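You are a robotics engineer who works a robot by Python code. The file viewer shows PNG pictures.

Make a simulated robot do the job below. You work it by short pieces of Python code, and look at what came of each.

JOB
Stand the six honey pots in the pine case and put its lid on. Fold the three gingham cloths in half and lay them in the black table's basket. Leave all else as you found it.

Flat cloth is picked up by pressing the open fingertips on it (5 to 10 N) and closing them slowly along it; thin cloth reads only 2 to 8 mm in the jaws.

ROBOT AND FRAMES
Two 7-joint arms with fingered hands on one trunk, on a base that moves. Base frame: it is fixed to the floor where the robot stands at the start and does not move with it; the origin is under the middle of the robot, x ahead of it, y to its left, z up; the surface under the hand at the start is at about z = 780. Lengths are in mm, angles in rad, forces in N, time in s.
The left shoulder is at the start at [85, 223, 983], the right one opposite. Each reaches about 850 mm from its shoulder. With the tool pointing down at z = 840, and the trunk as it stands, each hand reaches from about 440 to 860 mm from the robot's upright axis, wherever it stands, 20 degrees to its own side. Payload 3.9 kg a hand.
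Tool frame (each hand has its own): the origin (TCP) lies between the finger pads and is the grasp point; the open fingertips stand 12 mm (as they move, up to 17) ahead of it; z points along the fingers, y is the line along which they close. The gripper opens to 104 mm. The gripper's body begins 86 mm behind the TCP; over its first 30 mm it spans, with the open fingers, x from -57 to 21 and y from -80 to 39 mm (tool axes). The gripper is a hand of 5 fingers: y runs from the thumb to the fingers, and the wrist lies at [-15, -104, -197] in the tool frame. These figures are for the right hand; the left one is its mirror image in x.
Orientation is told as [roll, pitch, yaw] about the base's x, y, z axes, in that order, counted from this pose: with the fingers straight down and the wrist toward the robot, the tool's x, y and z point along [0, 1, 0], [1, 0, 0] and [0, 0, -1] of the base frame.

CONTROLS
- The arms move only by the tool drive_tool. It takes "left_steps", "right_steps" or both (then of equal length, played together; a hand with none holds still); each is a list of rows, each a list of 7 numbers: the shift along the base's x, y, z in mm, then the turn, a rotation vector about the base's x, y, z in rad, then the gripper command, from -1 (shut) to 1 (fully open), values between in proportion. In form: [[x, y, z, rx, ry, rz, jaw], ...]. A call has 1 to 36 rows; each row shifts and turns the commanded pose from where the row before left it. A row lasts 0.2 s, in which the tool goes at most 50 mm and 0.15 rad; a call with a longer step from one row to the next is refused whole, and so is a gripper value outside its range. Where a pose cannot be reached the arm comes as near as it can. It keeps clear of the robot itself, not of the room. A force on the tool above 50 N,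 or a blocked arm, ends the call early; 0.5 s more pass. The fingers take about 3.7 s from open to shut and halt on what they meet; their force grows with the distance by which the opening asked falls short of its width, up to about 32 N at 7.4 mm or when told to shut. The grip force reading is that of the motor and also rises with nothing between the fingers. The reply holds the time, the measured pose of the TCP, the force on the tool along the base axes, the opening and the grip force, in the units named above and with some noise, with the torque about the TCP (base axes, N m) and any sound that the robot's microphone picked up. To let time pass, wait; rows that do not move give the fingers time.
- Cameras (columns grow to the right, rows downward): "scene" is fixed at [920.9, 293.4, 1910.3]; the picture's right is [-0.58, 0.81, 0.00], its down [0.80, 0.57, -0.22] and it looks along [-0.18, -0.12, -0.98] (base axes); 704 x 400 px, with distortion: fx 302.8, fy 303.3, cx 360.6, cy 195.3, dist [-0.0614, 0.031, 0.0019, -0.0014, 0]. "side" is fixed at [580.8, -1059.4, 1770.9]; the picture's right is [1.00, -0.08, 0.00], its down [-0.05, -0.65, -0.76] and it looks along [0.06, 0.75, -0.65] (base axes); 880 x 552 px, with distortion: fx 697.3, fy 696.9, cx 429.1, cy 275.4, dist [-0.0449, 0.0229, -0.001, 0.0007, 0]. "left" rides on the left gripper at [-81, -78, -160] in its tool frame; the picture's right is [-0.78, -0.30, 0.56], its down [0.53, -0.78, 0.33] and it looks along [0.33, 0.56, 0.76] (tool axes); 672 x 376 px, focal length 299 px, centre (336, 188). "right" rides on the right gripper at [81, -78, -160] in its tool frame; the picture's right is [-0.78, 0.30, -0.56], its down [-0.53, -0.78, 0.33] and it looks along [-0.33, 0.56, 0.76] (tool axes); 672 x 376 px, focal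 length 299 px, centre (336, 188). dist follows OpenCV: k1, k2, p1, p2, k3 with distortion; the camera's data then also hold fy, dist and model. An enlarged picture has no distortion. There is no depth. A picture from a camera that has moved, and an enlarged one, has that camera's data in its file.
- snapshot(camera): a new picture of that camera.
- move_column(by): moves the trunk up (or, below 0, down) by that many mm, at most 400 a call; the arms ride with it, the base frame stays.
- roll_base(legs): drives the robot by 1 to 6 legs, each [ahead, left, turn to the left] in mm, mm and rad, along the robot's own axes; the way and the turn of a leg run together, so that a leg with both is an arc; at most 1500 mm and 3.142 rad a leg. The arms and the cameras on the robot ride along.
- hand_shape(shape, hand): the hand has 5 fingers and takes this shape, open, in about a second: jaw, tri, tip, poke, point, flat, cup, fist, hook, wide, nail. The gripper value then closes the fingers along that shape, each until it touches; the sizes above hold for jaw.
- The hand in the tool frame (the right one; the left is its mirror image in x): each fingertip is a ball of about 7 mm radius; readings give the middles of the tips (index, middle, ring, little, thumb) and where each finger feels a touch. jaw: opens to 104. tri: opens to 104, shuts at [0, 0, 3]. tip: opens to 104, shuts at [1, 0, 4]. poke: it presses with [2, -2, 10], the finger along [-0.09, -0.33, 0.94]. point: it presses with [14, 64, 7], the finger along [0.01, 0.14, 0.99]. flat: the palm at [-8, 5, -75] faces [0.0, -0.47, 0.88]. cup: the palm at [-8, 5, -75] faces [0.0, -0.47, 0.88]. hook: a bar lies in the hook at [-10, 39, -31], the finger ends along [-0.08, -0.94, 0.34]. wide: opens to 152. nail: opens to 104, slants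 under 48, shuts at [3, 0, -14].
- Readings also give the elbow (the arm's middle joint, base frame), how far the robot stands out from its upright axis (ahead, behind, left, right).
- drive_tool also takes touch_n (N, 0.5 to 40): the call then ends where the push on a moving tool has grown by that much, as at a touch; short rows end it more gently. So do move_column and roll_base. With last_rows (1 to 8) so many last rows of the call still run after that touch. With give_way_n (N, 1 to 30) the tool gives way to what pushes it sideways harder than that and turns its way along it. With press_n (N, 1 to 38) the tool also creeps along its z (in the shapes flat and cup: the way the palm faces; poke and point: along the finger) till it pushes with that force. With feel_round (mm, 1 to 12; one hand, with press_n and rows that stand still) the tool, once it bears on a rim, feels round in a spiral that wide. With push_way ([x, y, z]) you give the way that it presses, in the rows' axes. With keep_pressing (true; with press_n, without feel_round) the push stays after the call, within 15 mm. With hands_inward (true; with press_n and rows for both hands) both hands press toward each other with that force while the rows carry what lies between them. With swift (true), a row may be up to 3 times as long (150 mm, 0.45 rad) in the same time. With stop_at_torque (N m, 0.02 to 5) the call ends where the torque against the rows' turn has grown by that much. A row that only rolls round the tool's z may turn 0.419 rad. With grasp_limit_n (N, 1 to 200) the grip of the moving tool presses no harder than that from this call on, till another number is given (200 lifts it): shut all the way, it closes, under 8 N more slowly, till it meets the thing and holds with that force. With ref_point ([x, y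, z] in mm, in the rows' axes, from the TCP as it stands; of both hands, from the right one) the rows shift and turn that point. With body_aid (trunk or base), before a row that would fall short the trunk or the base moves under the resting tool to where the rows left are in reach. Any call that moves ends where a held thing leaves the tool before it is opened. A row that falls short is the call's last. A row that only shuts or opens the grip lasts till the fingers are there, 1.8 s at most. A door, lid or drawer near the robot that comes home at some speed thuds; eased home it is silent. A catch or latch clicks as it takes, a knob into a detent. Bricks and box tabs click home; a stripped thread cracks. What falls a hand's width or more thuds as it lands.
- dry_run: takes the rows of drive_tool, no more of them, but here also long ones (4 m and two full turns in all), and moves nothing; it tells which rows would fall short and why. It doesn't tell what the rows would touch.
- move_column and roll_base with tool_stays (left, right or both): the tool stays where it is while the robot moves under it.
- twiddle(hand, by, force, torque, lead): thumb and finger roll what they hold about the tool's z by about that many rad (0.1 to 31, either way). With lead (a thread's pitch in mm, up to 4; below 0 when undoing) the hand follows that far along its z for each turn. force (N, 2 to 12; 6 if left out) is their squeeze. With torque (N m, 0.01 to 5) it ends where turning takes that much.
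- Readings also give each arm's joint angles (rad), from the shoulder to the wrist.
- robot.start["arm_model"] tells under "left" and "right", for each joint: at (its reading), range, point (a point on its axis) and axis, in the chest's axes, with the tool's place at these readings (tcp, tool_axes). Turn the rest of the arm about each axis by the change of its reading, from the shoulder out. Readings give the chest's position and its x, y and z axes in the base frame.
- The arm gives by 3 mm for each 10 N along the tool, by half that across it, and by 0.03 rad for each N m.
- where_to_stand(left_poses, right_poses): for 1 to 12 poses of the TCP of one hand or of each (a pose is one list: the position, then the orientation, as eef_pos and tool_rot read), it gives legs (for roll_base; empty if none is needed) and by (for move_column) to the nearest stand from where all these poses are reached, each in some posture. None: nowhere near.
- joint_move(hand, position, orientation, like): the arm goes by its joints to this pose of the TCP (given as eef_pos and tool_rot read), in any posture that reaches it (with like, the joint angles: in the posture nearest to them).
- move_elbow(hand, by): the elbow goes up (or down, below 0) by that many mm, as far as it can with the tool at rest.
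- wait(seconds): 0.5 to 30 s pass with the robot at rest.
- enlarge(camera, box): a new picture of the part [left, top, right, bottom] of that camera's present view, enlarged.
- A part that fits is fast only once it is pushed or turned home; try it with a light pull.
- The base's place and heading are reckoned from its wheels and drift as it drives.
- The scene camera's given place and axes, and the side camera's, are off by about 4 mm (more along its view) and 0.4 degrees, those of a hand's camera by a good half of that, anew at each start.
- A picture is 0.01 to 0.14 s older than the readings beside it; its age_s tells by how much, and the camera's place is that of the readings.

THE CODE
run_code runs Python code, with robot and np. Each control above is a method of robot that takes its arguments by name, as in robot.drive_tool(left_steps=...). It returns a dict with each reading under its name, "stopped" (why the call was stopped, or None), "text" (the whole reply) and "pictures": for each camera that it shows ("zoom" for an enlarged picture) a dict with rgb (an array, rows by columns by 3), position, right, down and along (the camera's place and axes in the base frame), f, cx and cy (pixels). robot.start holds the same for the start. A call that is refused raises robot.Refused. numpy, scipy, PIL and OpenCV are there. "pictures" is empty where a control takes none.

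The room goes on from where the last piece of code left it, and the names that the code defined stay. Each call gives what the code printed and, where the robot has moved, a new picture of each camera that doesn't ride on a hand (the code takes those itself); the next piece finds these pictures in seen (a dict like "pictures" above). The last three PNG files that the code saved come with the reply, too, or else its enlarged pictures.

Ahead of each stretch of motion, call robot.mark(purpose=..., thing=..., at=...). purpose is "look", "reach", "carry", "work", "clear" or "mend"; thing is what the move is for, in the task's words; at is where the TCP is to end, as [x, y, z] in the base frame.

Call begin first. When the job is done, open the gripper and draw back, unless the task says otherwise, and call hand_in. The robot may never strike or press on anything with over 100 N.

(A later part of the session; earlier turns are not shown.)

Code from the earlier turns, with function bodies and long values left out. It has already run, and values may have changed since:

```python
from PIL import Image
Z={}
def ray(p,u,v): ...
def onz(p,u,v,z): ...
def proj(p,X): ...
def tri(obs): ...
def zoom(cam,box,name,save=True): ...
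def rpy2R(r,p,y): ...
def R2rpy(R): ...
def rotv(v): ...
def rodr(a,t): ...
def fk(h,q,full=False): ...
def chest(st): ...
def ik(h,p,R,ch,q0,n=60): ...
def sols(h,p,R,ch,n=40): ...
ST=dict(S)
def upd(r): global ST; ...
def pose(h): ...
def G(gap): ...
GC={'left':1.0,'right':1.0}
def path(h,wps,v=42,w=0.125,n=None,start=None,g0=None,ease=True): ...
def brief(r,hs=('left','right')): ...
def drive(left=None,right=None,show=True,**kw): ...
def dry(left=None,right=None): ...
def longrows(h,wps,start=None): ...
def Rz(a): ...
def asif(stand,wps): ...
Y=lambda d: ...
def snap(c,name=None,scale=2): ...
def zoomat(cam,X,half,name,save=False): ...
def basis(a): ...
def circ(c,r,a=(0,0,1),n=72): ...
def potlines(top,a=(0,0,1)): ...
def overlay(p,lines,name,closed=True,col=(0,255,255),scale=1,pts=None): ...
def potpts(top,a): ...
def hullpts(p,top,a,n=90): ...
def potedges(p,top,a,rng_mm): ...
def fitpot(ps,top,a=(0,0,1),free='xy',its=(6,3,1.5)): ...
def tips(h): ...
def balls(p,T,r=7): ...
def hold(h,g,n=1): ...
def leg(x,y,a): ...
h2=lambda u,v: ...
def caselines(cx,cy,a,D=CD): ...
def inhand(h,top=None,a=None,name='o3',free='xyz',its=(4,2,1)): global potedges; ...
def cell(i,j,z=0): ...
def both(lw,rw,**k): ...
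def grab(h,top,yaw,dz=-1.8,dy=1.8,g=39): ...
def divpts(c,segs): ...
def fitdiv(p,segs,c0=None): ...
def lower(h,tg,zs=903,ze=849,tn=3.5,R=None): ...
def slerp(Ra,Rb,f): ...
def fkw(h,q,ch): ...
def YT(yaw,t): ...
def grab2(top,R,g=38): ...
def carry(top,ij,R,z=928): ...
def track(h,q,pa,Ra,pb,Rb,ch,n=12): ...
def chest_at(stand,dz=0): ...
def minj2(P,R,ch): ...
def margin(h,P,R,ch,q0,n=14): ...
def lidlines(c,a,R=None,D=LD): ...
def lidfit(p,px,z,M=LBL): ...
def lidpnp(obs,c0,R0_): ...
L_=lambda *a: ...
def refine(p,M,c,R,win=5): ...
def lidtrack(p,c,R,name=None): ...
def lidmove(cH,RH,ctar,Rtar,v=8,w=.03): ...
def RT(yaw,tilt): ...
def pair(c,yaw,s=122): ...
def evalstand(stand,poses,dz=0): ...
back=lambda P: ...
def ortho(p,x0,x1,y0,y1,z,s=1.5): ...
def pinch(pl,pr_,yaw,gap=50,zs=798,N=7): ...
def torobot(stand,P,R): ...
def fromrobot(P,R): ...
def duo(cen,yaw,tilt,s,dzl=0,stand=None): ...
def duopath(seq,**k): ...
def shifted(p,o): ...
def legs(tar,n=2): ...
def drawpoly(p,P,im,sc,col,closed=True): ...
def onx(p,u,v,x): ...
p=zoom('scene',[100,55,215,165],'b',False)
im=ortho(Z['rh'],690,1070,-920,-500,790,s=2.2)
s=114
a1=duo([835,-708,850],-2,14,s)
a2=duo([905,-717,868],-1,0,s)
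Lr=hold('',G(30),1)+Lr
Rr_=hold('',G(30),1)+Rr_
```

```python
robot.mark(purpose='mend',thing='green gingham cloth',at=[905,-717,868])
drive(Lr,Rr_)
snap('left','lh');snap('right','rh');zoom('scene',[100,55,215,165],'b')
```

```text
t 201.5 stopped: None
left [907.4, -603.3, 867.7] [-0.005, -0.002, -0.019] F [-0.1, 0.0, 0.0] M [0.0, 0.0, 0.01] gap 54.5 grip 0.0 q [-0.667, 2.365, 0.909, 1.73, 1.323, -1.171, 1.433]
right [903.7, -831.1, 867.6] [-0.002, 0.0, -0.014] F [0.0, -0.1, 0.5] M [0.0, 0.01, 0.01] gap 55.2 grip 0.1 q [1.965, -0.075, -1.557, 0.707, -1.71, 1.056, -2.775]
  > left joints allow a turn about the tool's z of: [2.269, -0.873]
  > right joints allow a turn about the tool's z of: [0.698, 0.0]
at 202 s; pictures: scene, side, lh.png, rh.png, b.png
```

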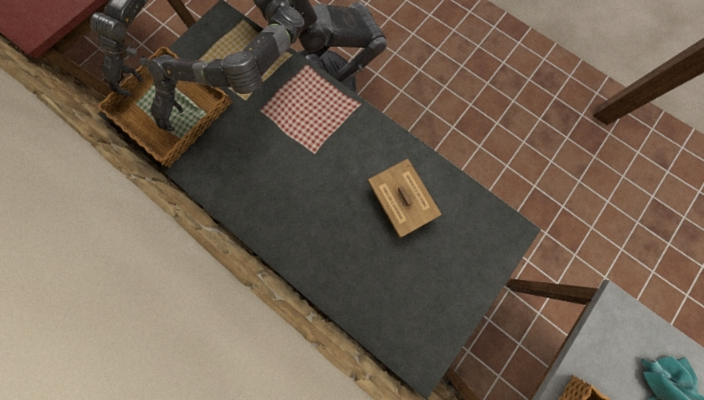

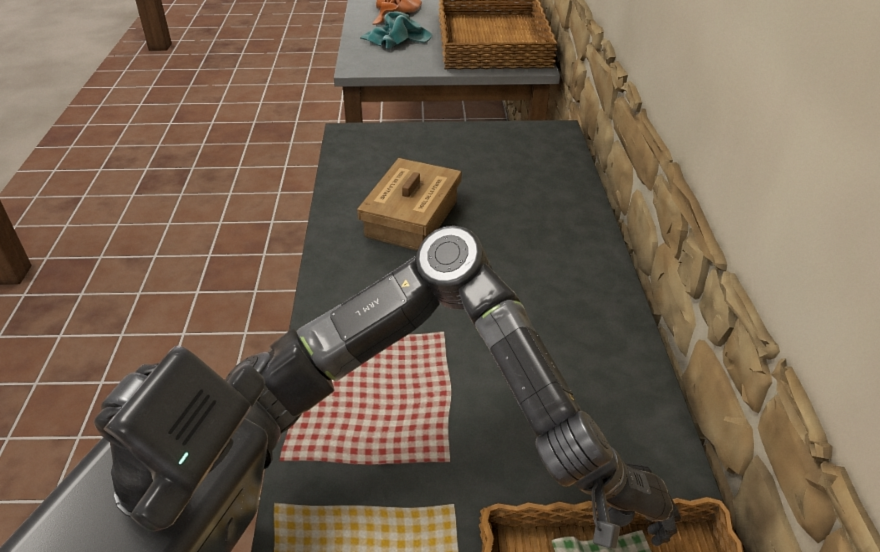

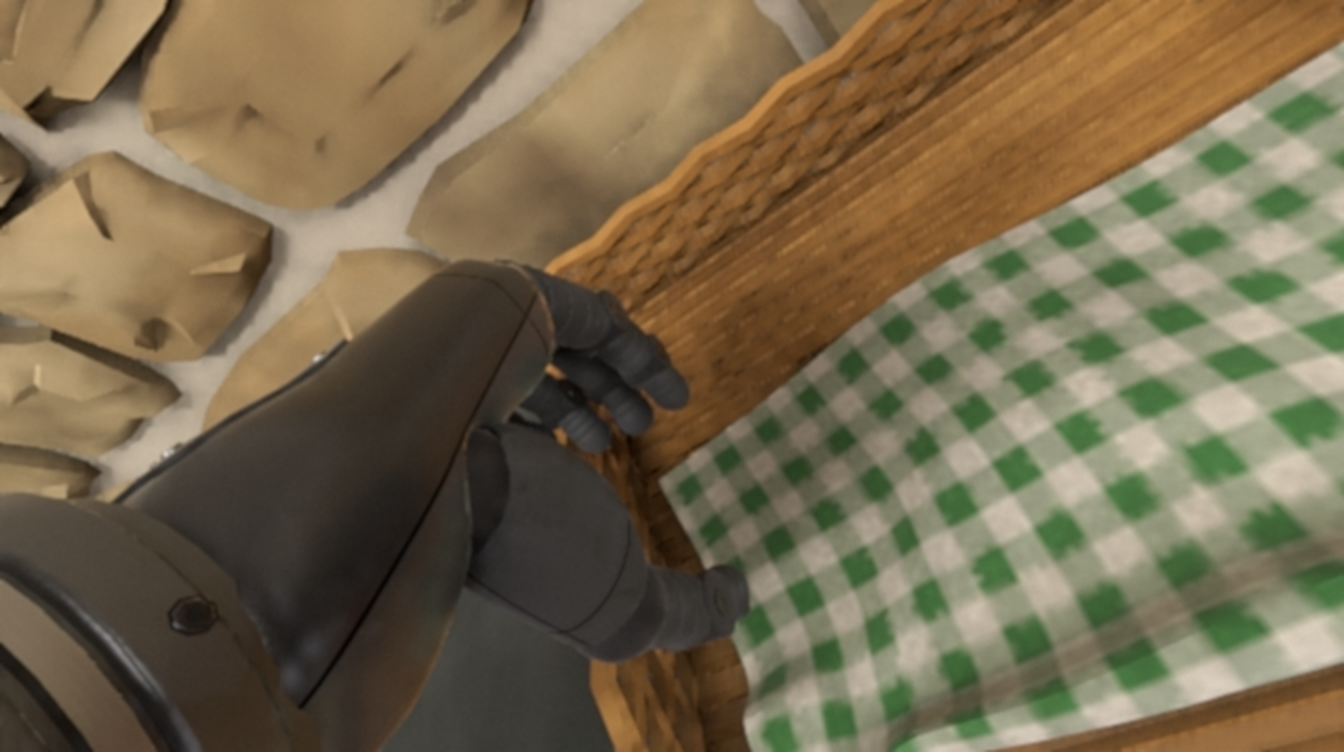

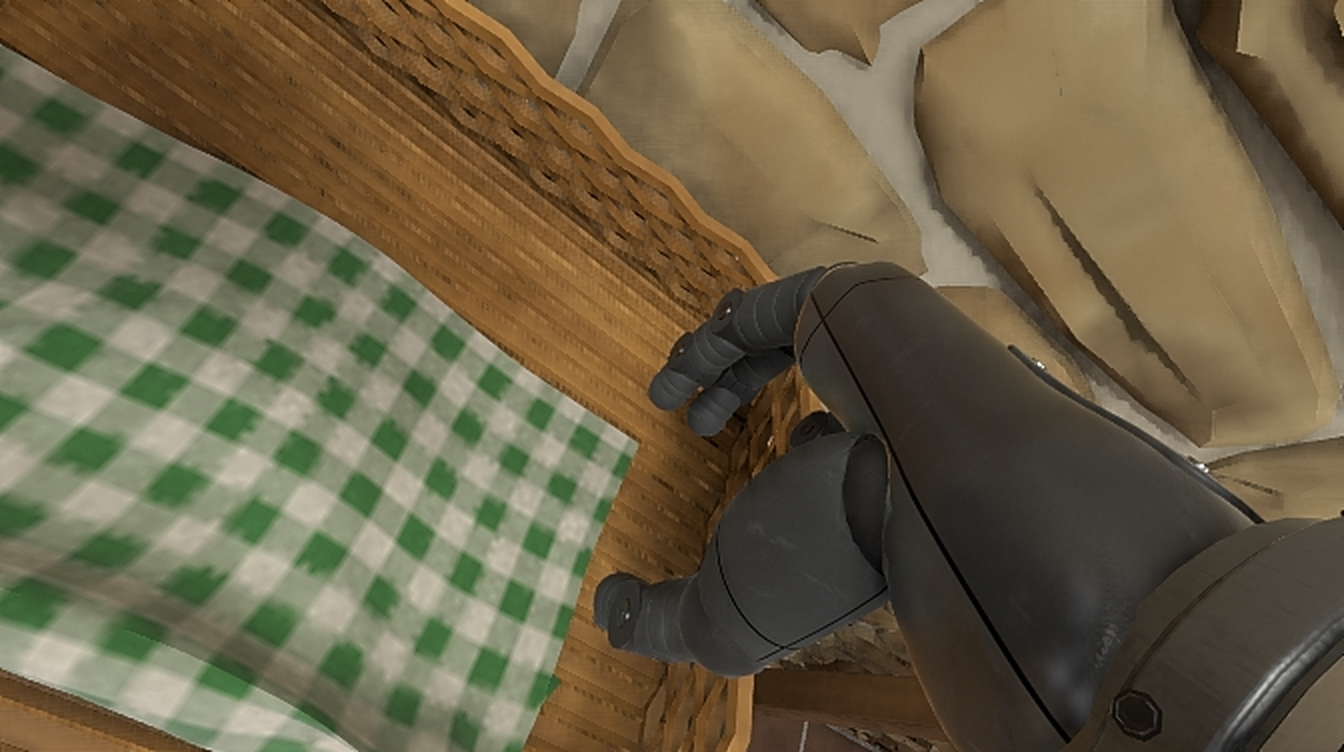

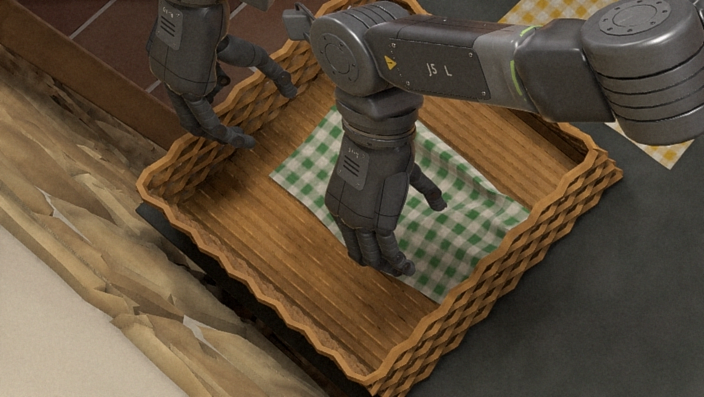

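```python
for z in (786,789,792):
    print(z,'L corner',onz(Z['lh'],*h2(660,481),z).round(1),'R corner',onz(Z['rh'],*h2(640,442),z).round(1),[onz(Z['lh'],*h2(*q),z).round() for q in((760,406),(745,715))],[onz(Z['rh'],*h2(*q),z).round() for q in((540,380),(530,745))])
im=ortho(Z['lh'],740,1070,-920,-500,789,s=2.2);Image.fromarray(im).save('o2.png')
im=ortho(Z['rh'],740,1070,-920,-500,789,s=2.2);Image.fromarray(im).save('o3.png')
im=ortho(Z['b'],740,1070,-920,-500,789,s=2.2);Image.fromarray(im).save('o1.png')
print(ST['left_fingertips'],ST['right_fingertips'])
```

```text
786 L corner [ 957.8 -553.5  786. ] R corner [ 959.  -853.5  786. ] [array([ 963., -617.,  786.]), array([ 850., -555.,  786.])] [array([ 959., -796.,  786.]), array([ 828., -855.,  786.])]
789 L corner [ 956.2 -555.1  789. ] R corner [ 957.4 -852.2  789. ] [array([ 961., -617.,  789.]), array([ 849., -557.,  789.])] [array([ 958., -796.,  789.]), array([ 828., -853.,  789.])]
792 L corner [ 954.6 -556.6  792. ] R corner [ 955.8 -850.9  792. ] [array([ 959., -618.,  792.]), array([ 849., -558.,  792.])] [array([ 956., -795.,  792.]), array([ 828., -852.,  792.])]
[[-6.2, 35.0, 4.3], [11.8, 35.1, 3.7], [27.5, 34.6, 0.1], [41.9, 37.1, -12.0], [0.2, -36.0, 2.9]] [[9.3, 35.2, 4.1], [-9.5, 35.1, 3.9], [-24.0, -7.0, -55.8], [-36.9, -7.9, -60.8], [0.3, -35.6, 4.0]]
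at 202 s; pictures: o2.png, o3.png, o1.png
```

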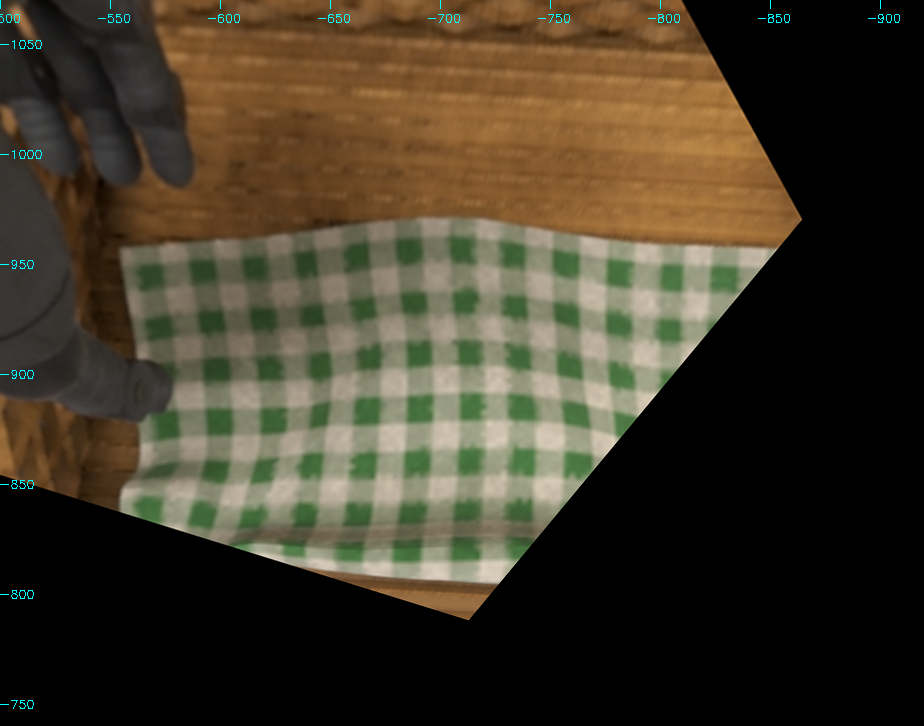

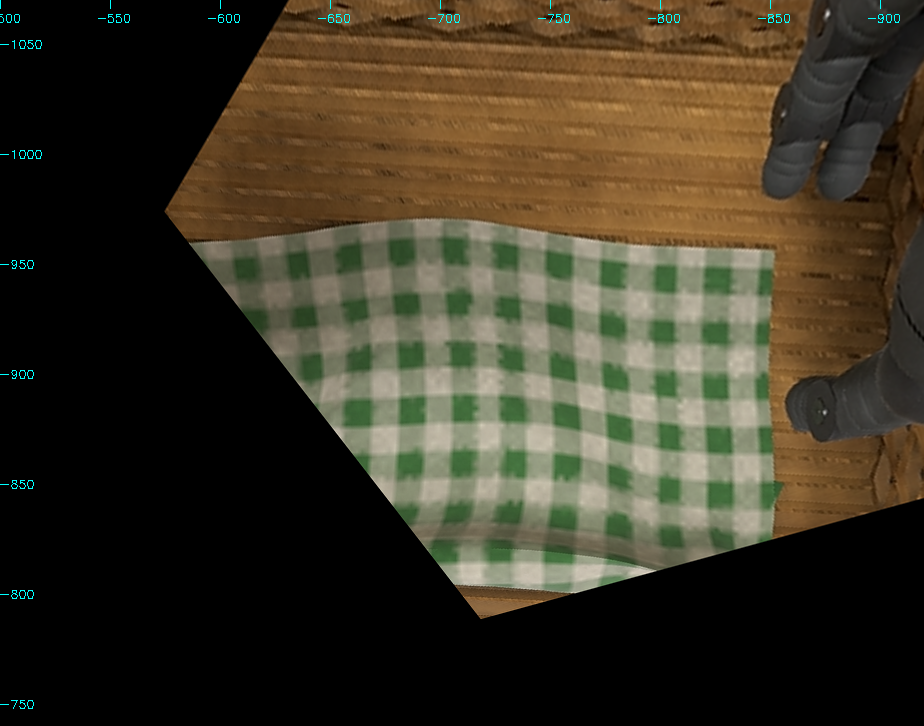

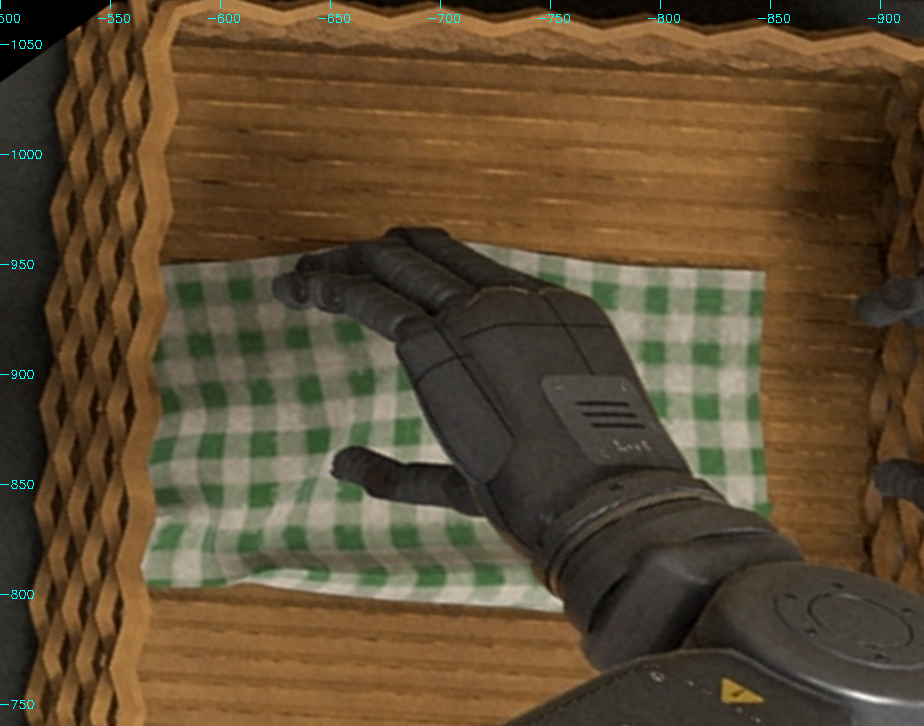

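```python
robot.mark(purpose='mend',thing='green gingham cloth',at=[918,-714,803])
r=upd(robot.hand_shape(shape='jaw',hand='right'));GC['right']=1
R=Y(-1);pl=[919,-600];pr_=[917,-828];g=G(52)
Lr,Rr_=both([([*pl,830],R,g),([*pl,805],R,g)],[([*pr_,830],R,g),([*pr_,805],R,g)],v=14)
tx=robot.dry_run(left_steps=Lr,right_steps=Rr_)['text'];print(len(Lr),tx)
if 'every row' in tx:
    r=drive(Lr,Rr_)
    if not r['stopped']:
        r=drive(hold('',g,7),hold('',g,7),press_n=7)
        print(tips('left').round(),tips('right').round())
        snap('left','lh');snap('right','rh')
```

```text
7 every row is in reach
left fingertips at the last pose, as now bent (base frame): [[954.0, -607.0, 801.0], [954.0, -590.0, 801.0], [955.0, -573.0, 805.0], [957.0, -559.0, 817.0], [883.0, -600.0, 802.0]]
right fingertips at the last pose, as now bent (base frame): [[973.0, -822.0, 801.0], [973.0, -840.0, 801.0], [968.0, -857.0, 803.0], [962.0, -872.0, 819.0], [856.0, -826.0, 802.0]]
t 205.0 stopped: None
left [918.9, -599.9, 805.1] [0.002, 0.005, -0.019] F [0.0, 0.2, 0.0] M [-0.03, 0.02, 0.0] gap 52.5 grip 0.1 q [-0.778, 2.375, 0.853, 1.709, 1.222, -1.07, 1.506]
right [915.4, -828.5, 804.1] [-0.002, 0.0, -0.016] F [-0.1, -0.1, 0.7] M [0.0, 0.02, 0.01] gap 51.5 grip 0.1 q [1.862, -0.126, -1.592, 0.621, -1.742, 0.956, -2.796]
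  > left joints allow a turn about the tool's z of: [2.269, -0.873]
  > right joints allow a turn about the tool's z of: [0.698, 0.0]
t 206.9 stopped: None
left [918.8, -600.8, 799.8] [-0.002, 0.003, -0.019] F [-0.4, -0.2, 7.4] M [0.01, 0.14, -0.02] gap 52.5 grip 0.1 q [-0.792, 2.381, 0.85, 1.702, 1.211, -1.058, 1.517]
right [914.8, -827.4, 798.5] [-0.004, -0.002, -0.014] F [0.5, -0.3, 8.4] M [0.0, 0.13, 0.05] gap 51.5 grip 0.1 q [1.85, -0.133, -1.595, 0.609, -1.745, 0.946, -2.801]
  > left_mean force: [0.05, 0.02, 5.12]
  > right_mean force: [-0.06, -0.64, 5.15]
  > left joints allow a turn about the tool's z of: [2.269, -0.873]
  > right joints allow a turn about the tool's z of: [0.698, 0.0]
[[ 952. -608.  796.]
 [ 952. -592.  795.]
 [ 953. -574.  800.]
 [ 954. -559.  812.]
 [ 885. -601.  797.]] [[ 948. -822.  795.]
 [ 948. -839.  795.]
 [ 948. -855.  798.]
 [ 949. -871.  811.]
 [ 881. -828.  796.]]
at 207 s; pictures: scene, side, lh.png, rh.png
```

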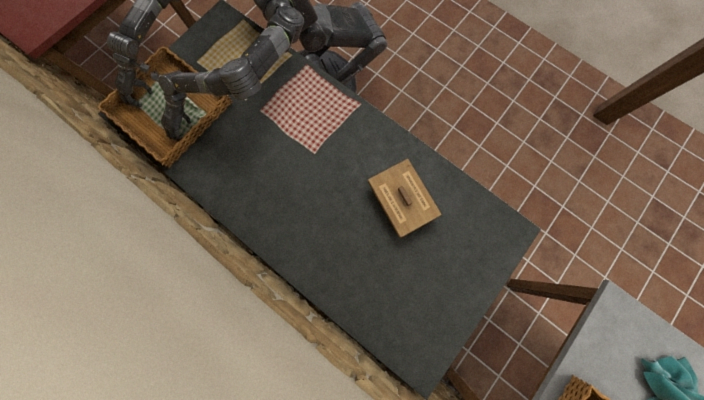

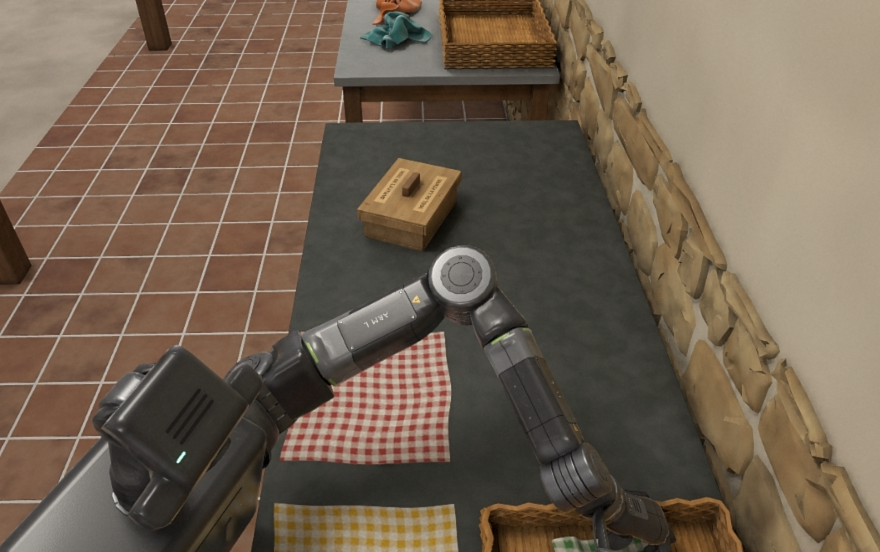

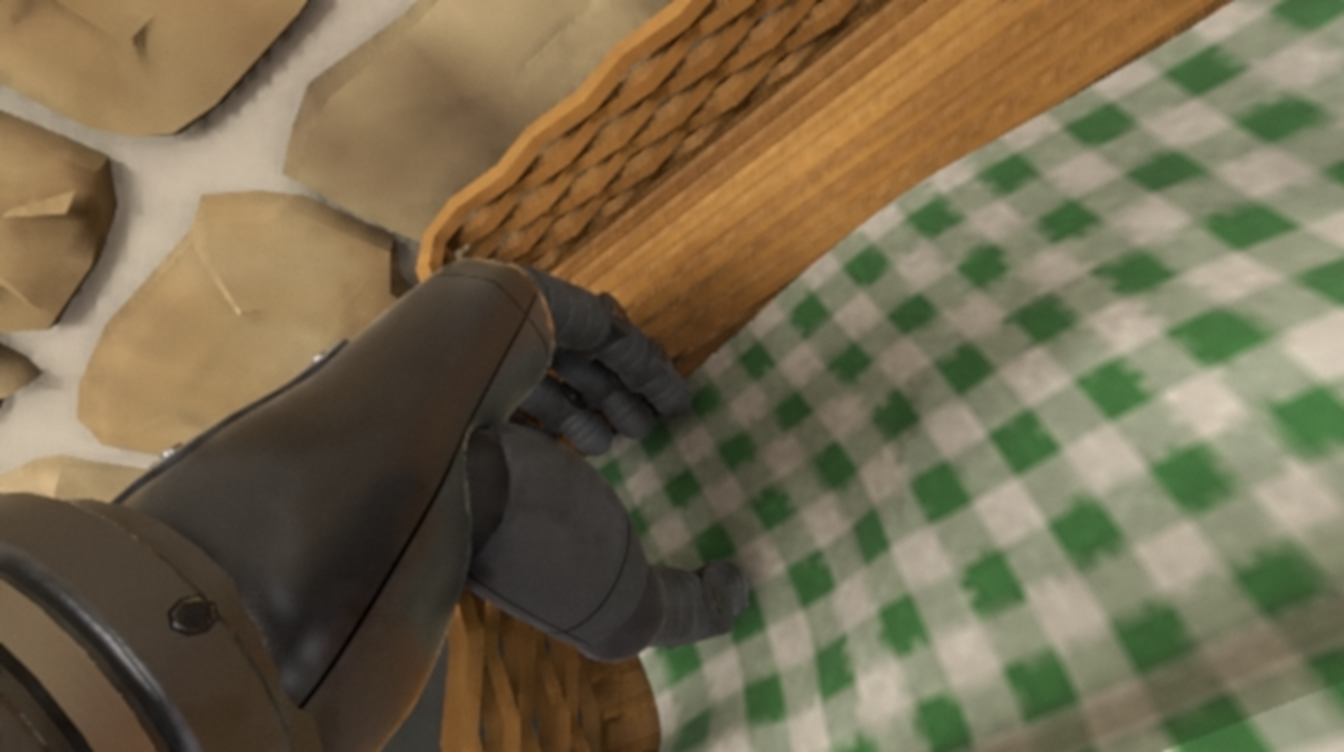

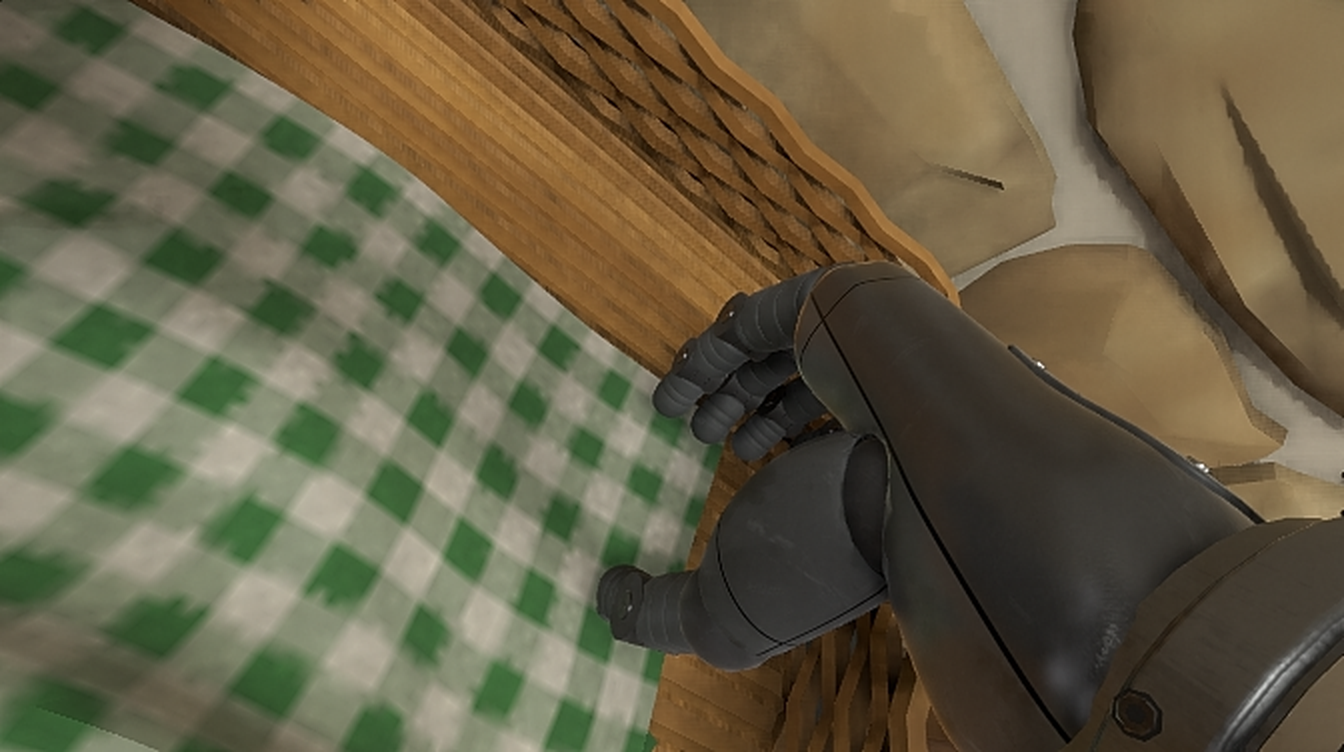

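```python
r=drive(hold('',-1,3),hold('',-1,3),press_n=7)
print(ST['left_fingertips'],ST['right_fingertips'])
snap('left','lh');snap('right','rh');zoom('scene',[100,55,215,165],'b')
```

```text
t 210.2 stopped: None
left [919.3, -601.7, 800.3] [-0.004, 0.0, -0.019] F [1.4, -1.6, 7.3] M [0.05, 0.09, 0.01] gap 0.0 grip 32.4 q [-0.792, 2.382, 0.85, 1.703, 1.206, -1.056, 1.52]
right [915.0, -826.3, 798.5] [0.0, -0.005, -0.014] F [-0.6, 1.2, 6.1] M [0.05, 0.04, 0.03] gap 0.0 grip 31.8 q [1.85, -0.129, -1.595, 0.616, -1.745, 0.942, -2.796]
  > left_mean force: [1.14, -1.94, 6.19]
  > right_mean force: [-0.78, 0.87, 5.87]
  > left joints allow a turn about the tool's z of: [2.269, -0.873]
  > right joints allow a turn about the tool's z of: [0.698, 0.0]
[[-5.8, 0.9, 3.1], [10.0, -1.0, 5.0], [28.3, -1.1, -0.3], [41.5, 2.0, -12.4], [-1.0, -13.4, 2.6]] [[6.3, 2.8, 4.1], [-12.5, 0.9, 1.4], [-28.5, -0.2, 0.0], [-43.3, 2.2, -12.0], [-1.1, -8.2, 3.3]]
at 211 s; pictures: scene, side, lh.png, rh.png, b.png
```

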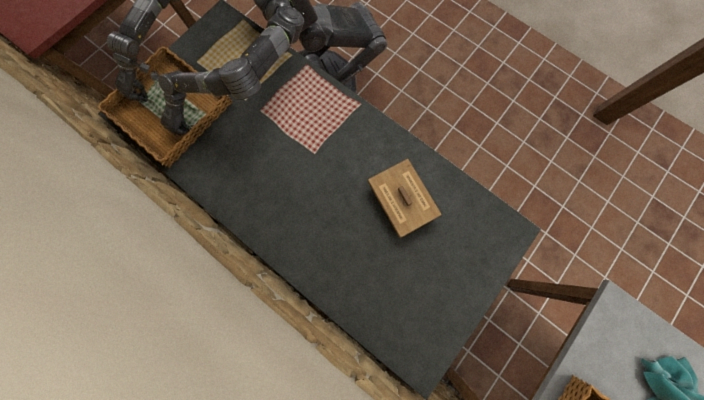

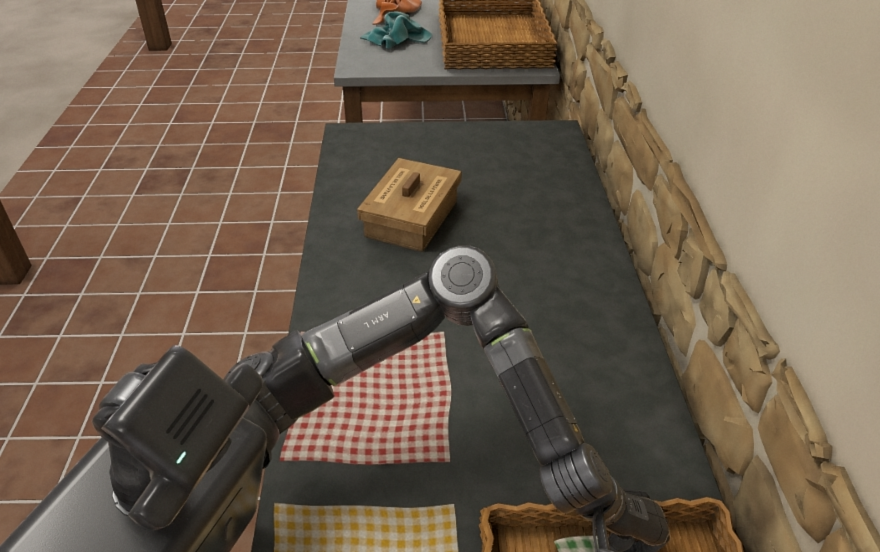

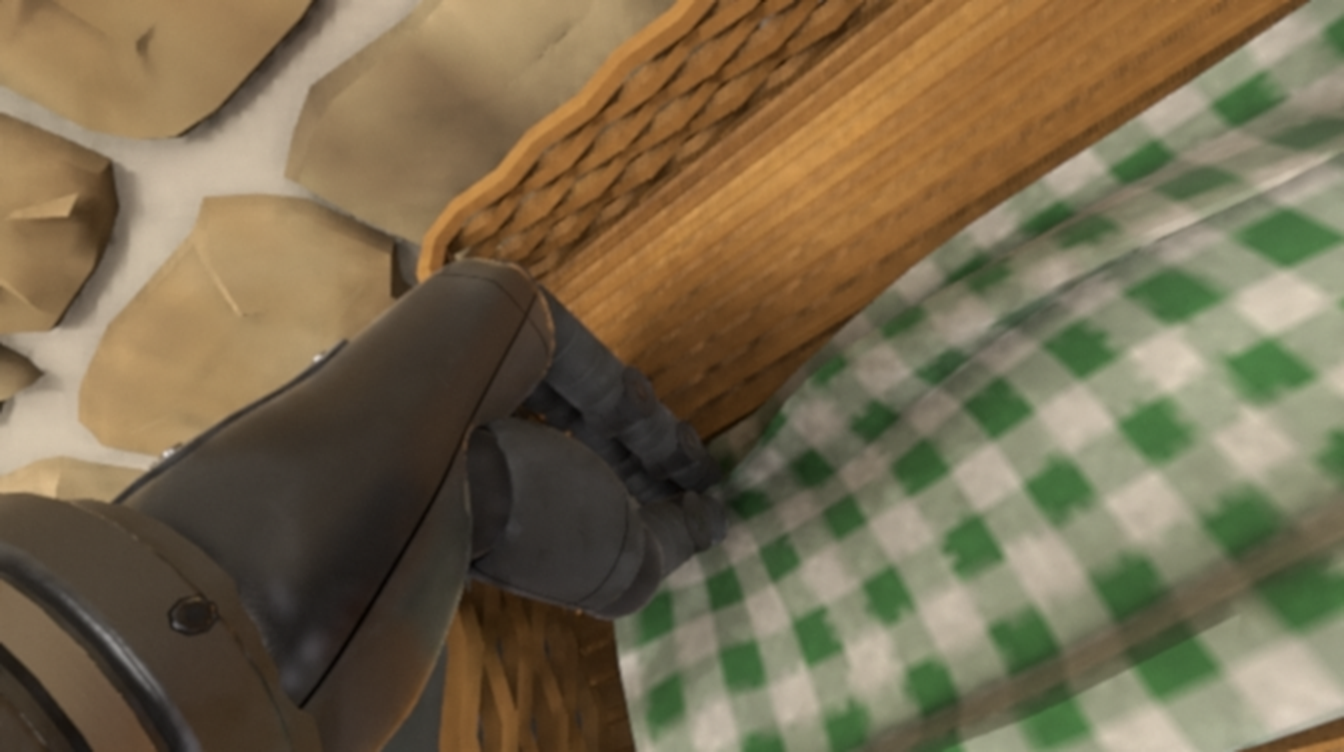

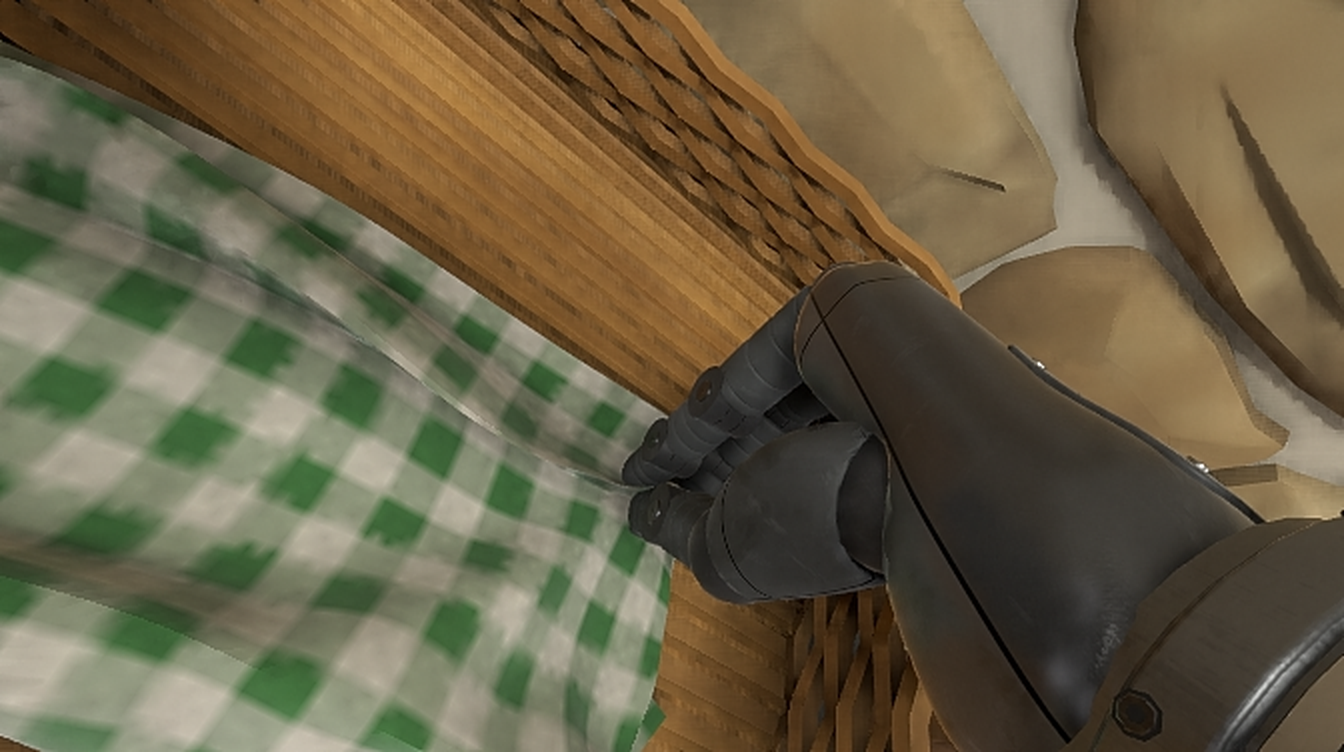

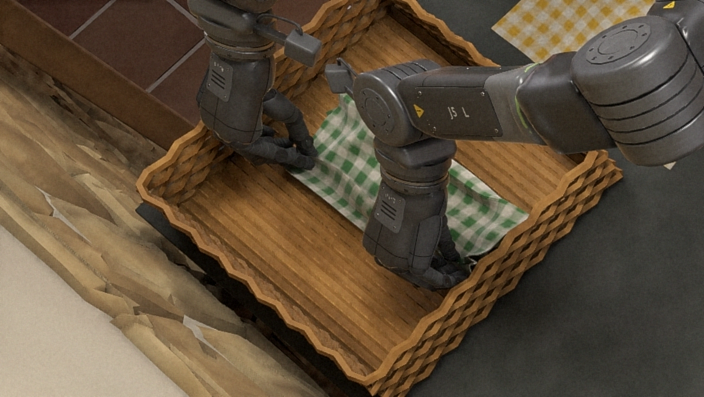

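```python
s=113.5
robot.mark(purpose='mend',thing='green gingham cloth',at=[925,-716,1075])
seq=[duo([916,-714,830],-1,2,s),duo([912,-715,890],-1,10,s)]
Lr,Rr_=duopath(seq,v=18,w=.08);tx=robot.dry_run(left_steps=Lr,right_steps=Rr_)['text'];print(len(Lr),tx[:40])
if 'every row' in tx:
    drive(Lr,Rr_);print(ST['left_fingertips'],ST['right_fingertips'])
    snap('left','lh');snap('right','rh');zoom('scene',[90,45,215,165],'b')
```

```text
8 every row is in reach
left fingertips at
t 213.3 stopped: None
left [913.5, -599.6, 885.5] [0.007, -0.168, -0.016] F [-0.1, -1.1, 0.1] M [0.0, 0.02, 0.03] gap 0.0 grip 31.9 q [-0.604, 2.365, 0.852, 1.831, 1.141, -1.178, 1.58]
right [910.3, -830.5, 885.6] [0.002, -0.173, -0.023] F [0.1, 0.8, 0.5] M [0.03, 0.03, 0.01] gap 0.0 grip 31.8 q [1.984, 0.038, -1.6, 0.948, -1.85, 0.911, -2.559]
  > left joints allow a turn about the tool's z of: [2.443, -1.047]
  > right joints allow a turn about the tool's z of: [1.047, -0.175]
[[-5.9, 0.7, 3.6], [10.0, -1.0, 5.0], [28.3, -1.1, -0.3], [41.5, 2.0, -12.4], [-1.0, -13.4, 2.6]] [[7.5, 3.4, 3.7], [-12.6, 1.5, 3.8], [-28.5, -0.2, 0.0], [-43.3, 2.2, -12.0], [-0.8, -7.5, 1.9]]
at 214 s; pictures: scene, side, lh.png, rh.png, b.png
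```

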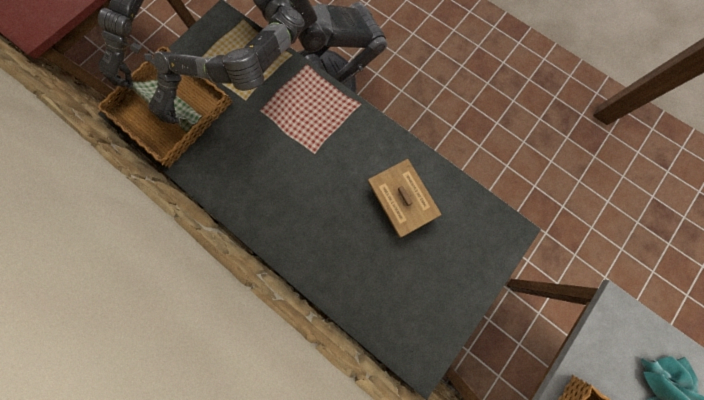

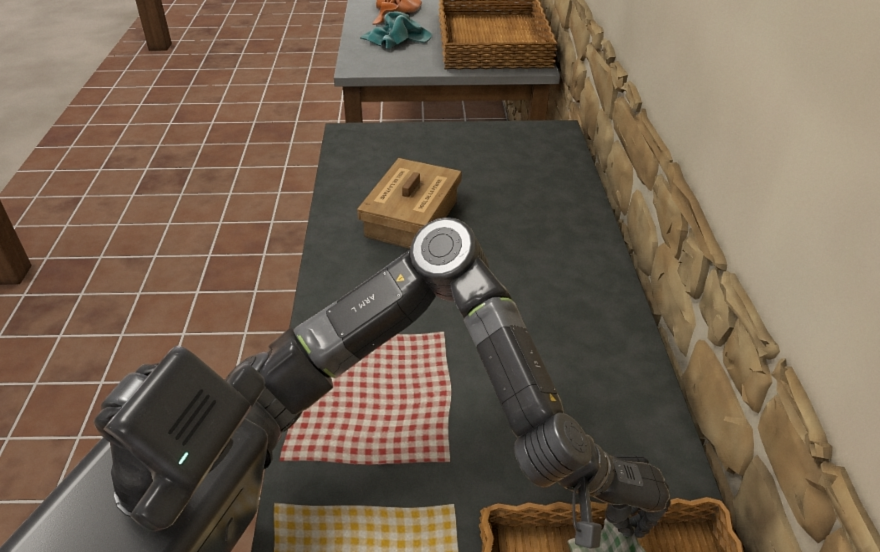

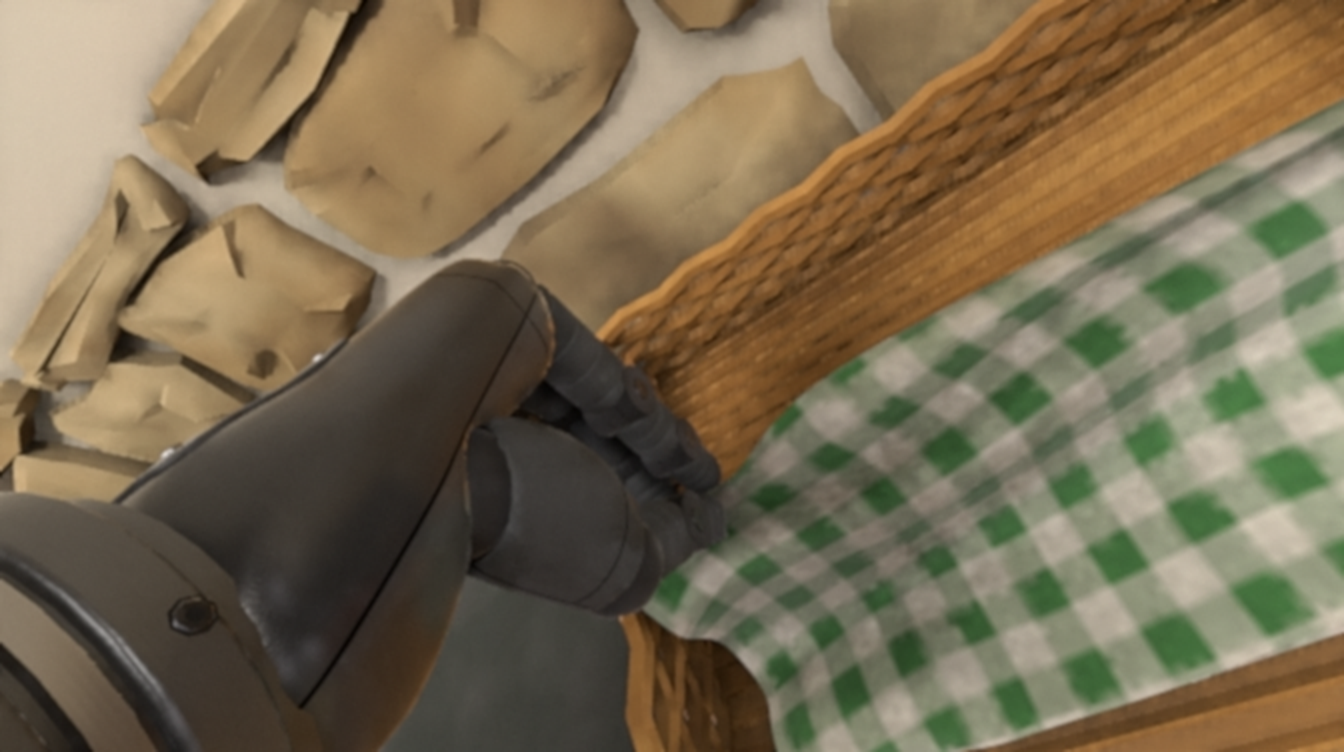

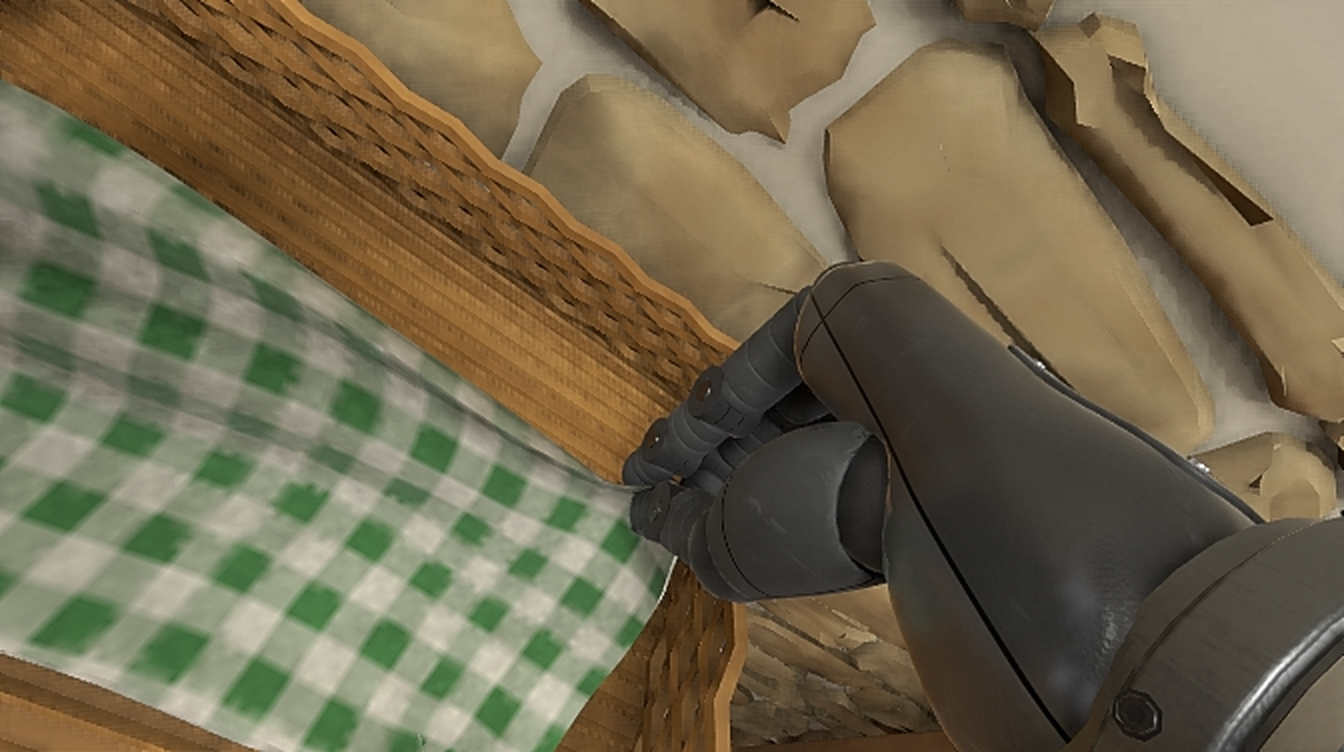

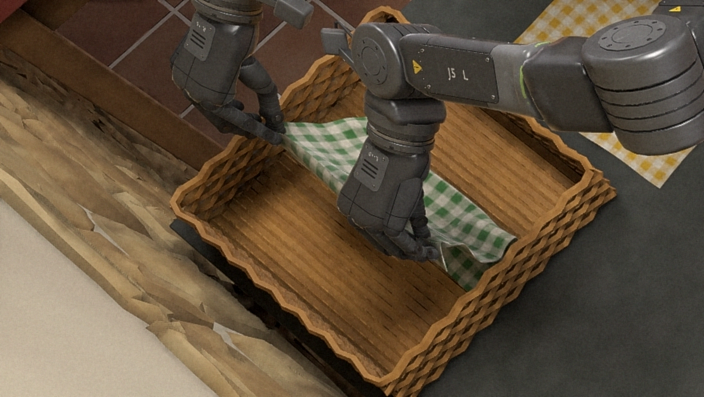

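```python
s=114
for cen,tl in(([940,-716,1060],26),([940,-716,1060],32),([930,-716,1060],24),([935,-716,1030],22)):
    for h,i in(('left',0),('right',1)):
        P,R=duo(cen,-2,tl,s)[i];print(h,cen,tl,margin(h,P,R,chest(ST),ST[h+'_joint angles']))
seq=[duo([915,-715,960],-1.5,18,s),duo([938,-716,1058],-2,28,s)]
Lr,Rr_=duopath(seq,v=24,w=.08);tx=robot.dry_run(left_steps=Lr,right_steps=Rr_)['text'];print(len(Lr),tx[:40])
if 'every row' in tx:
    drive(Lr,Rr_);print(ST['left_fingertips'],ST['right_fingertips'])
    snap('left','lh');snap('right','rh');zoom('scene',[60,25,215,165],'b')
```

```text
left [940, -716, 1060] 26 (0.26, array([-0.82,  2.3 ,  1.57,  1.69,  0.89, -1.53,  1.2 ]))
right [940, -716, 1060] 26 (0.39, array([ 2.23, -0.01, -1.59,  0.8 , -1.76,  0.82, -2.6 ]))
left [940, -716, 1060] 32 (0.29, array([-0.83,  2.28,  1.54,  1.77,  0.78, -1.51,  1.27]))
right [940, -716, 1060] 32 (0.46, array([ 2.18,  0.06, -1.55,  0.96, -1.99,  0.77, -2.42]))
left [930, -716, 1060] 24 (0.26, array([-0.81,  2.31,  1.57,  1.69,  0.93, -1.56,  1.19]))
right [930, -716, 1060] 24 (0.4, array([ 2.29,  0.  , -1.69,  0.83, -1.64,  0.82, -2.6 ]))
left [935, -716, 1030] 22 (0.28, array([-0.85,  2.29,  1.56,  1.71,  0.93, -1.53,  1.22]))
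right [935, -716, 1030] 22 (0.39, array([ 2.2 , -0.01, -1.6 ,  0.82, -1.74,  0.86, -2.61]))
10 every row is in reach
left fingertips at
t 216.2 stopped: None
left [942.0, -602.4, 1058.0] [0.002, -0.49, -0.037] F [-0.1, -0.2, 0.1] M [-0.01, 0.04, 0.0] gap 0.0 grip 31.5 q [-0.38, 2.398, 0.913, 1.749, 1.073, -1.23, 1.456]
right [934.5, -829.6, 1058.3] [-0.003, -0.489, -0.028] F [0.2, 0.0, 0.2] M [0.02, 0.07, 0.04] gap 0.0 grip 31.8 q [2.176, 0.04, -1.517, 0.913, -1.92, 0.826, -2.517]
  > left joints allow a turn about the tool's z of: [2.094, -0.698]
  > right joints allow a turn about the tool's z of: [0.873, -0.175]
[[-5.9, 0.7, 3.6], [10.4, -0.7, 3.2], [28.3, -1.1, -0.3], [41.5, 2.0, -12.4], [-1.5, -14.0, 2.3]] [[7.5, 3.4, 3.7], [-12.6, 1.5, 3.8], [-28.5, -0.2, 0.0], [-43.3, 2.2, -12.0], [-1.6, -5.6, 2.8]]
at 217 s; pictures: scene, side, lh.png, rh.png, b.png
```

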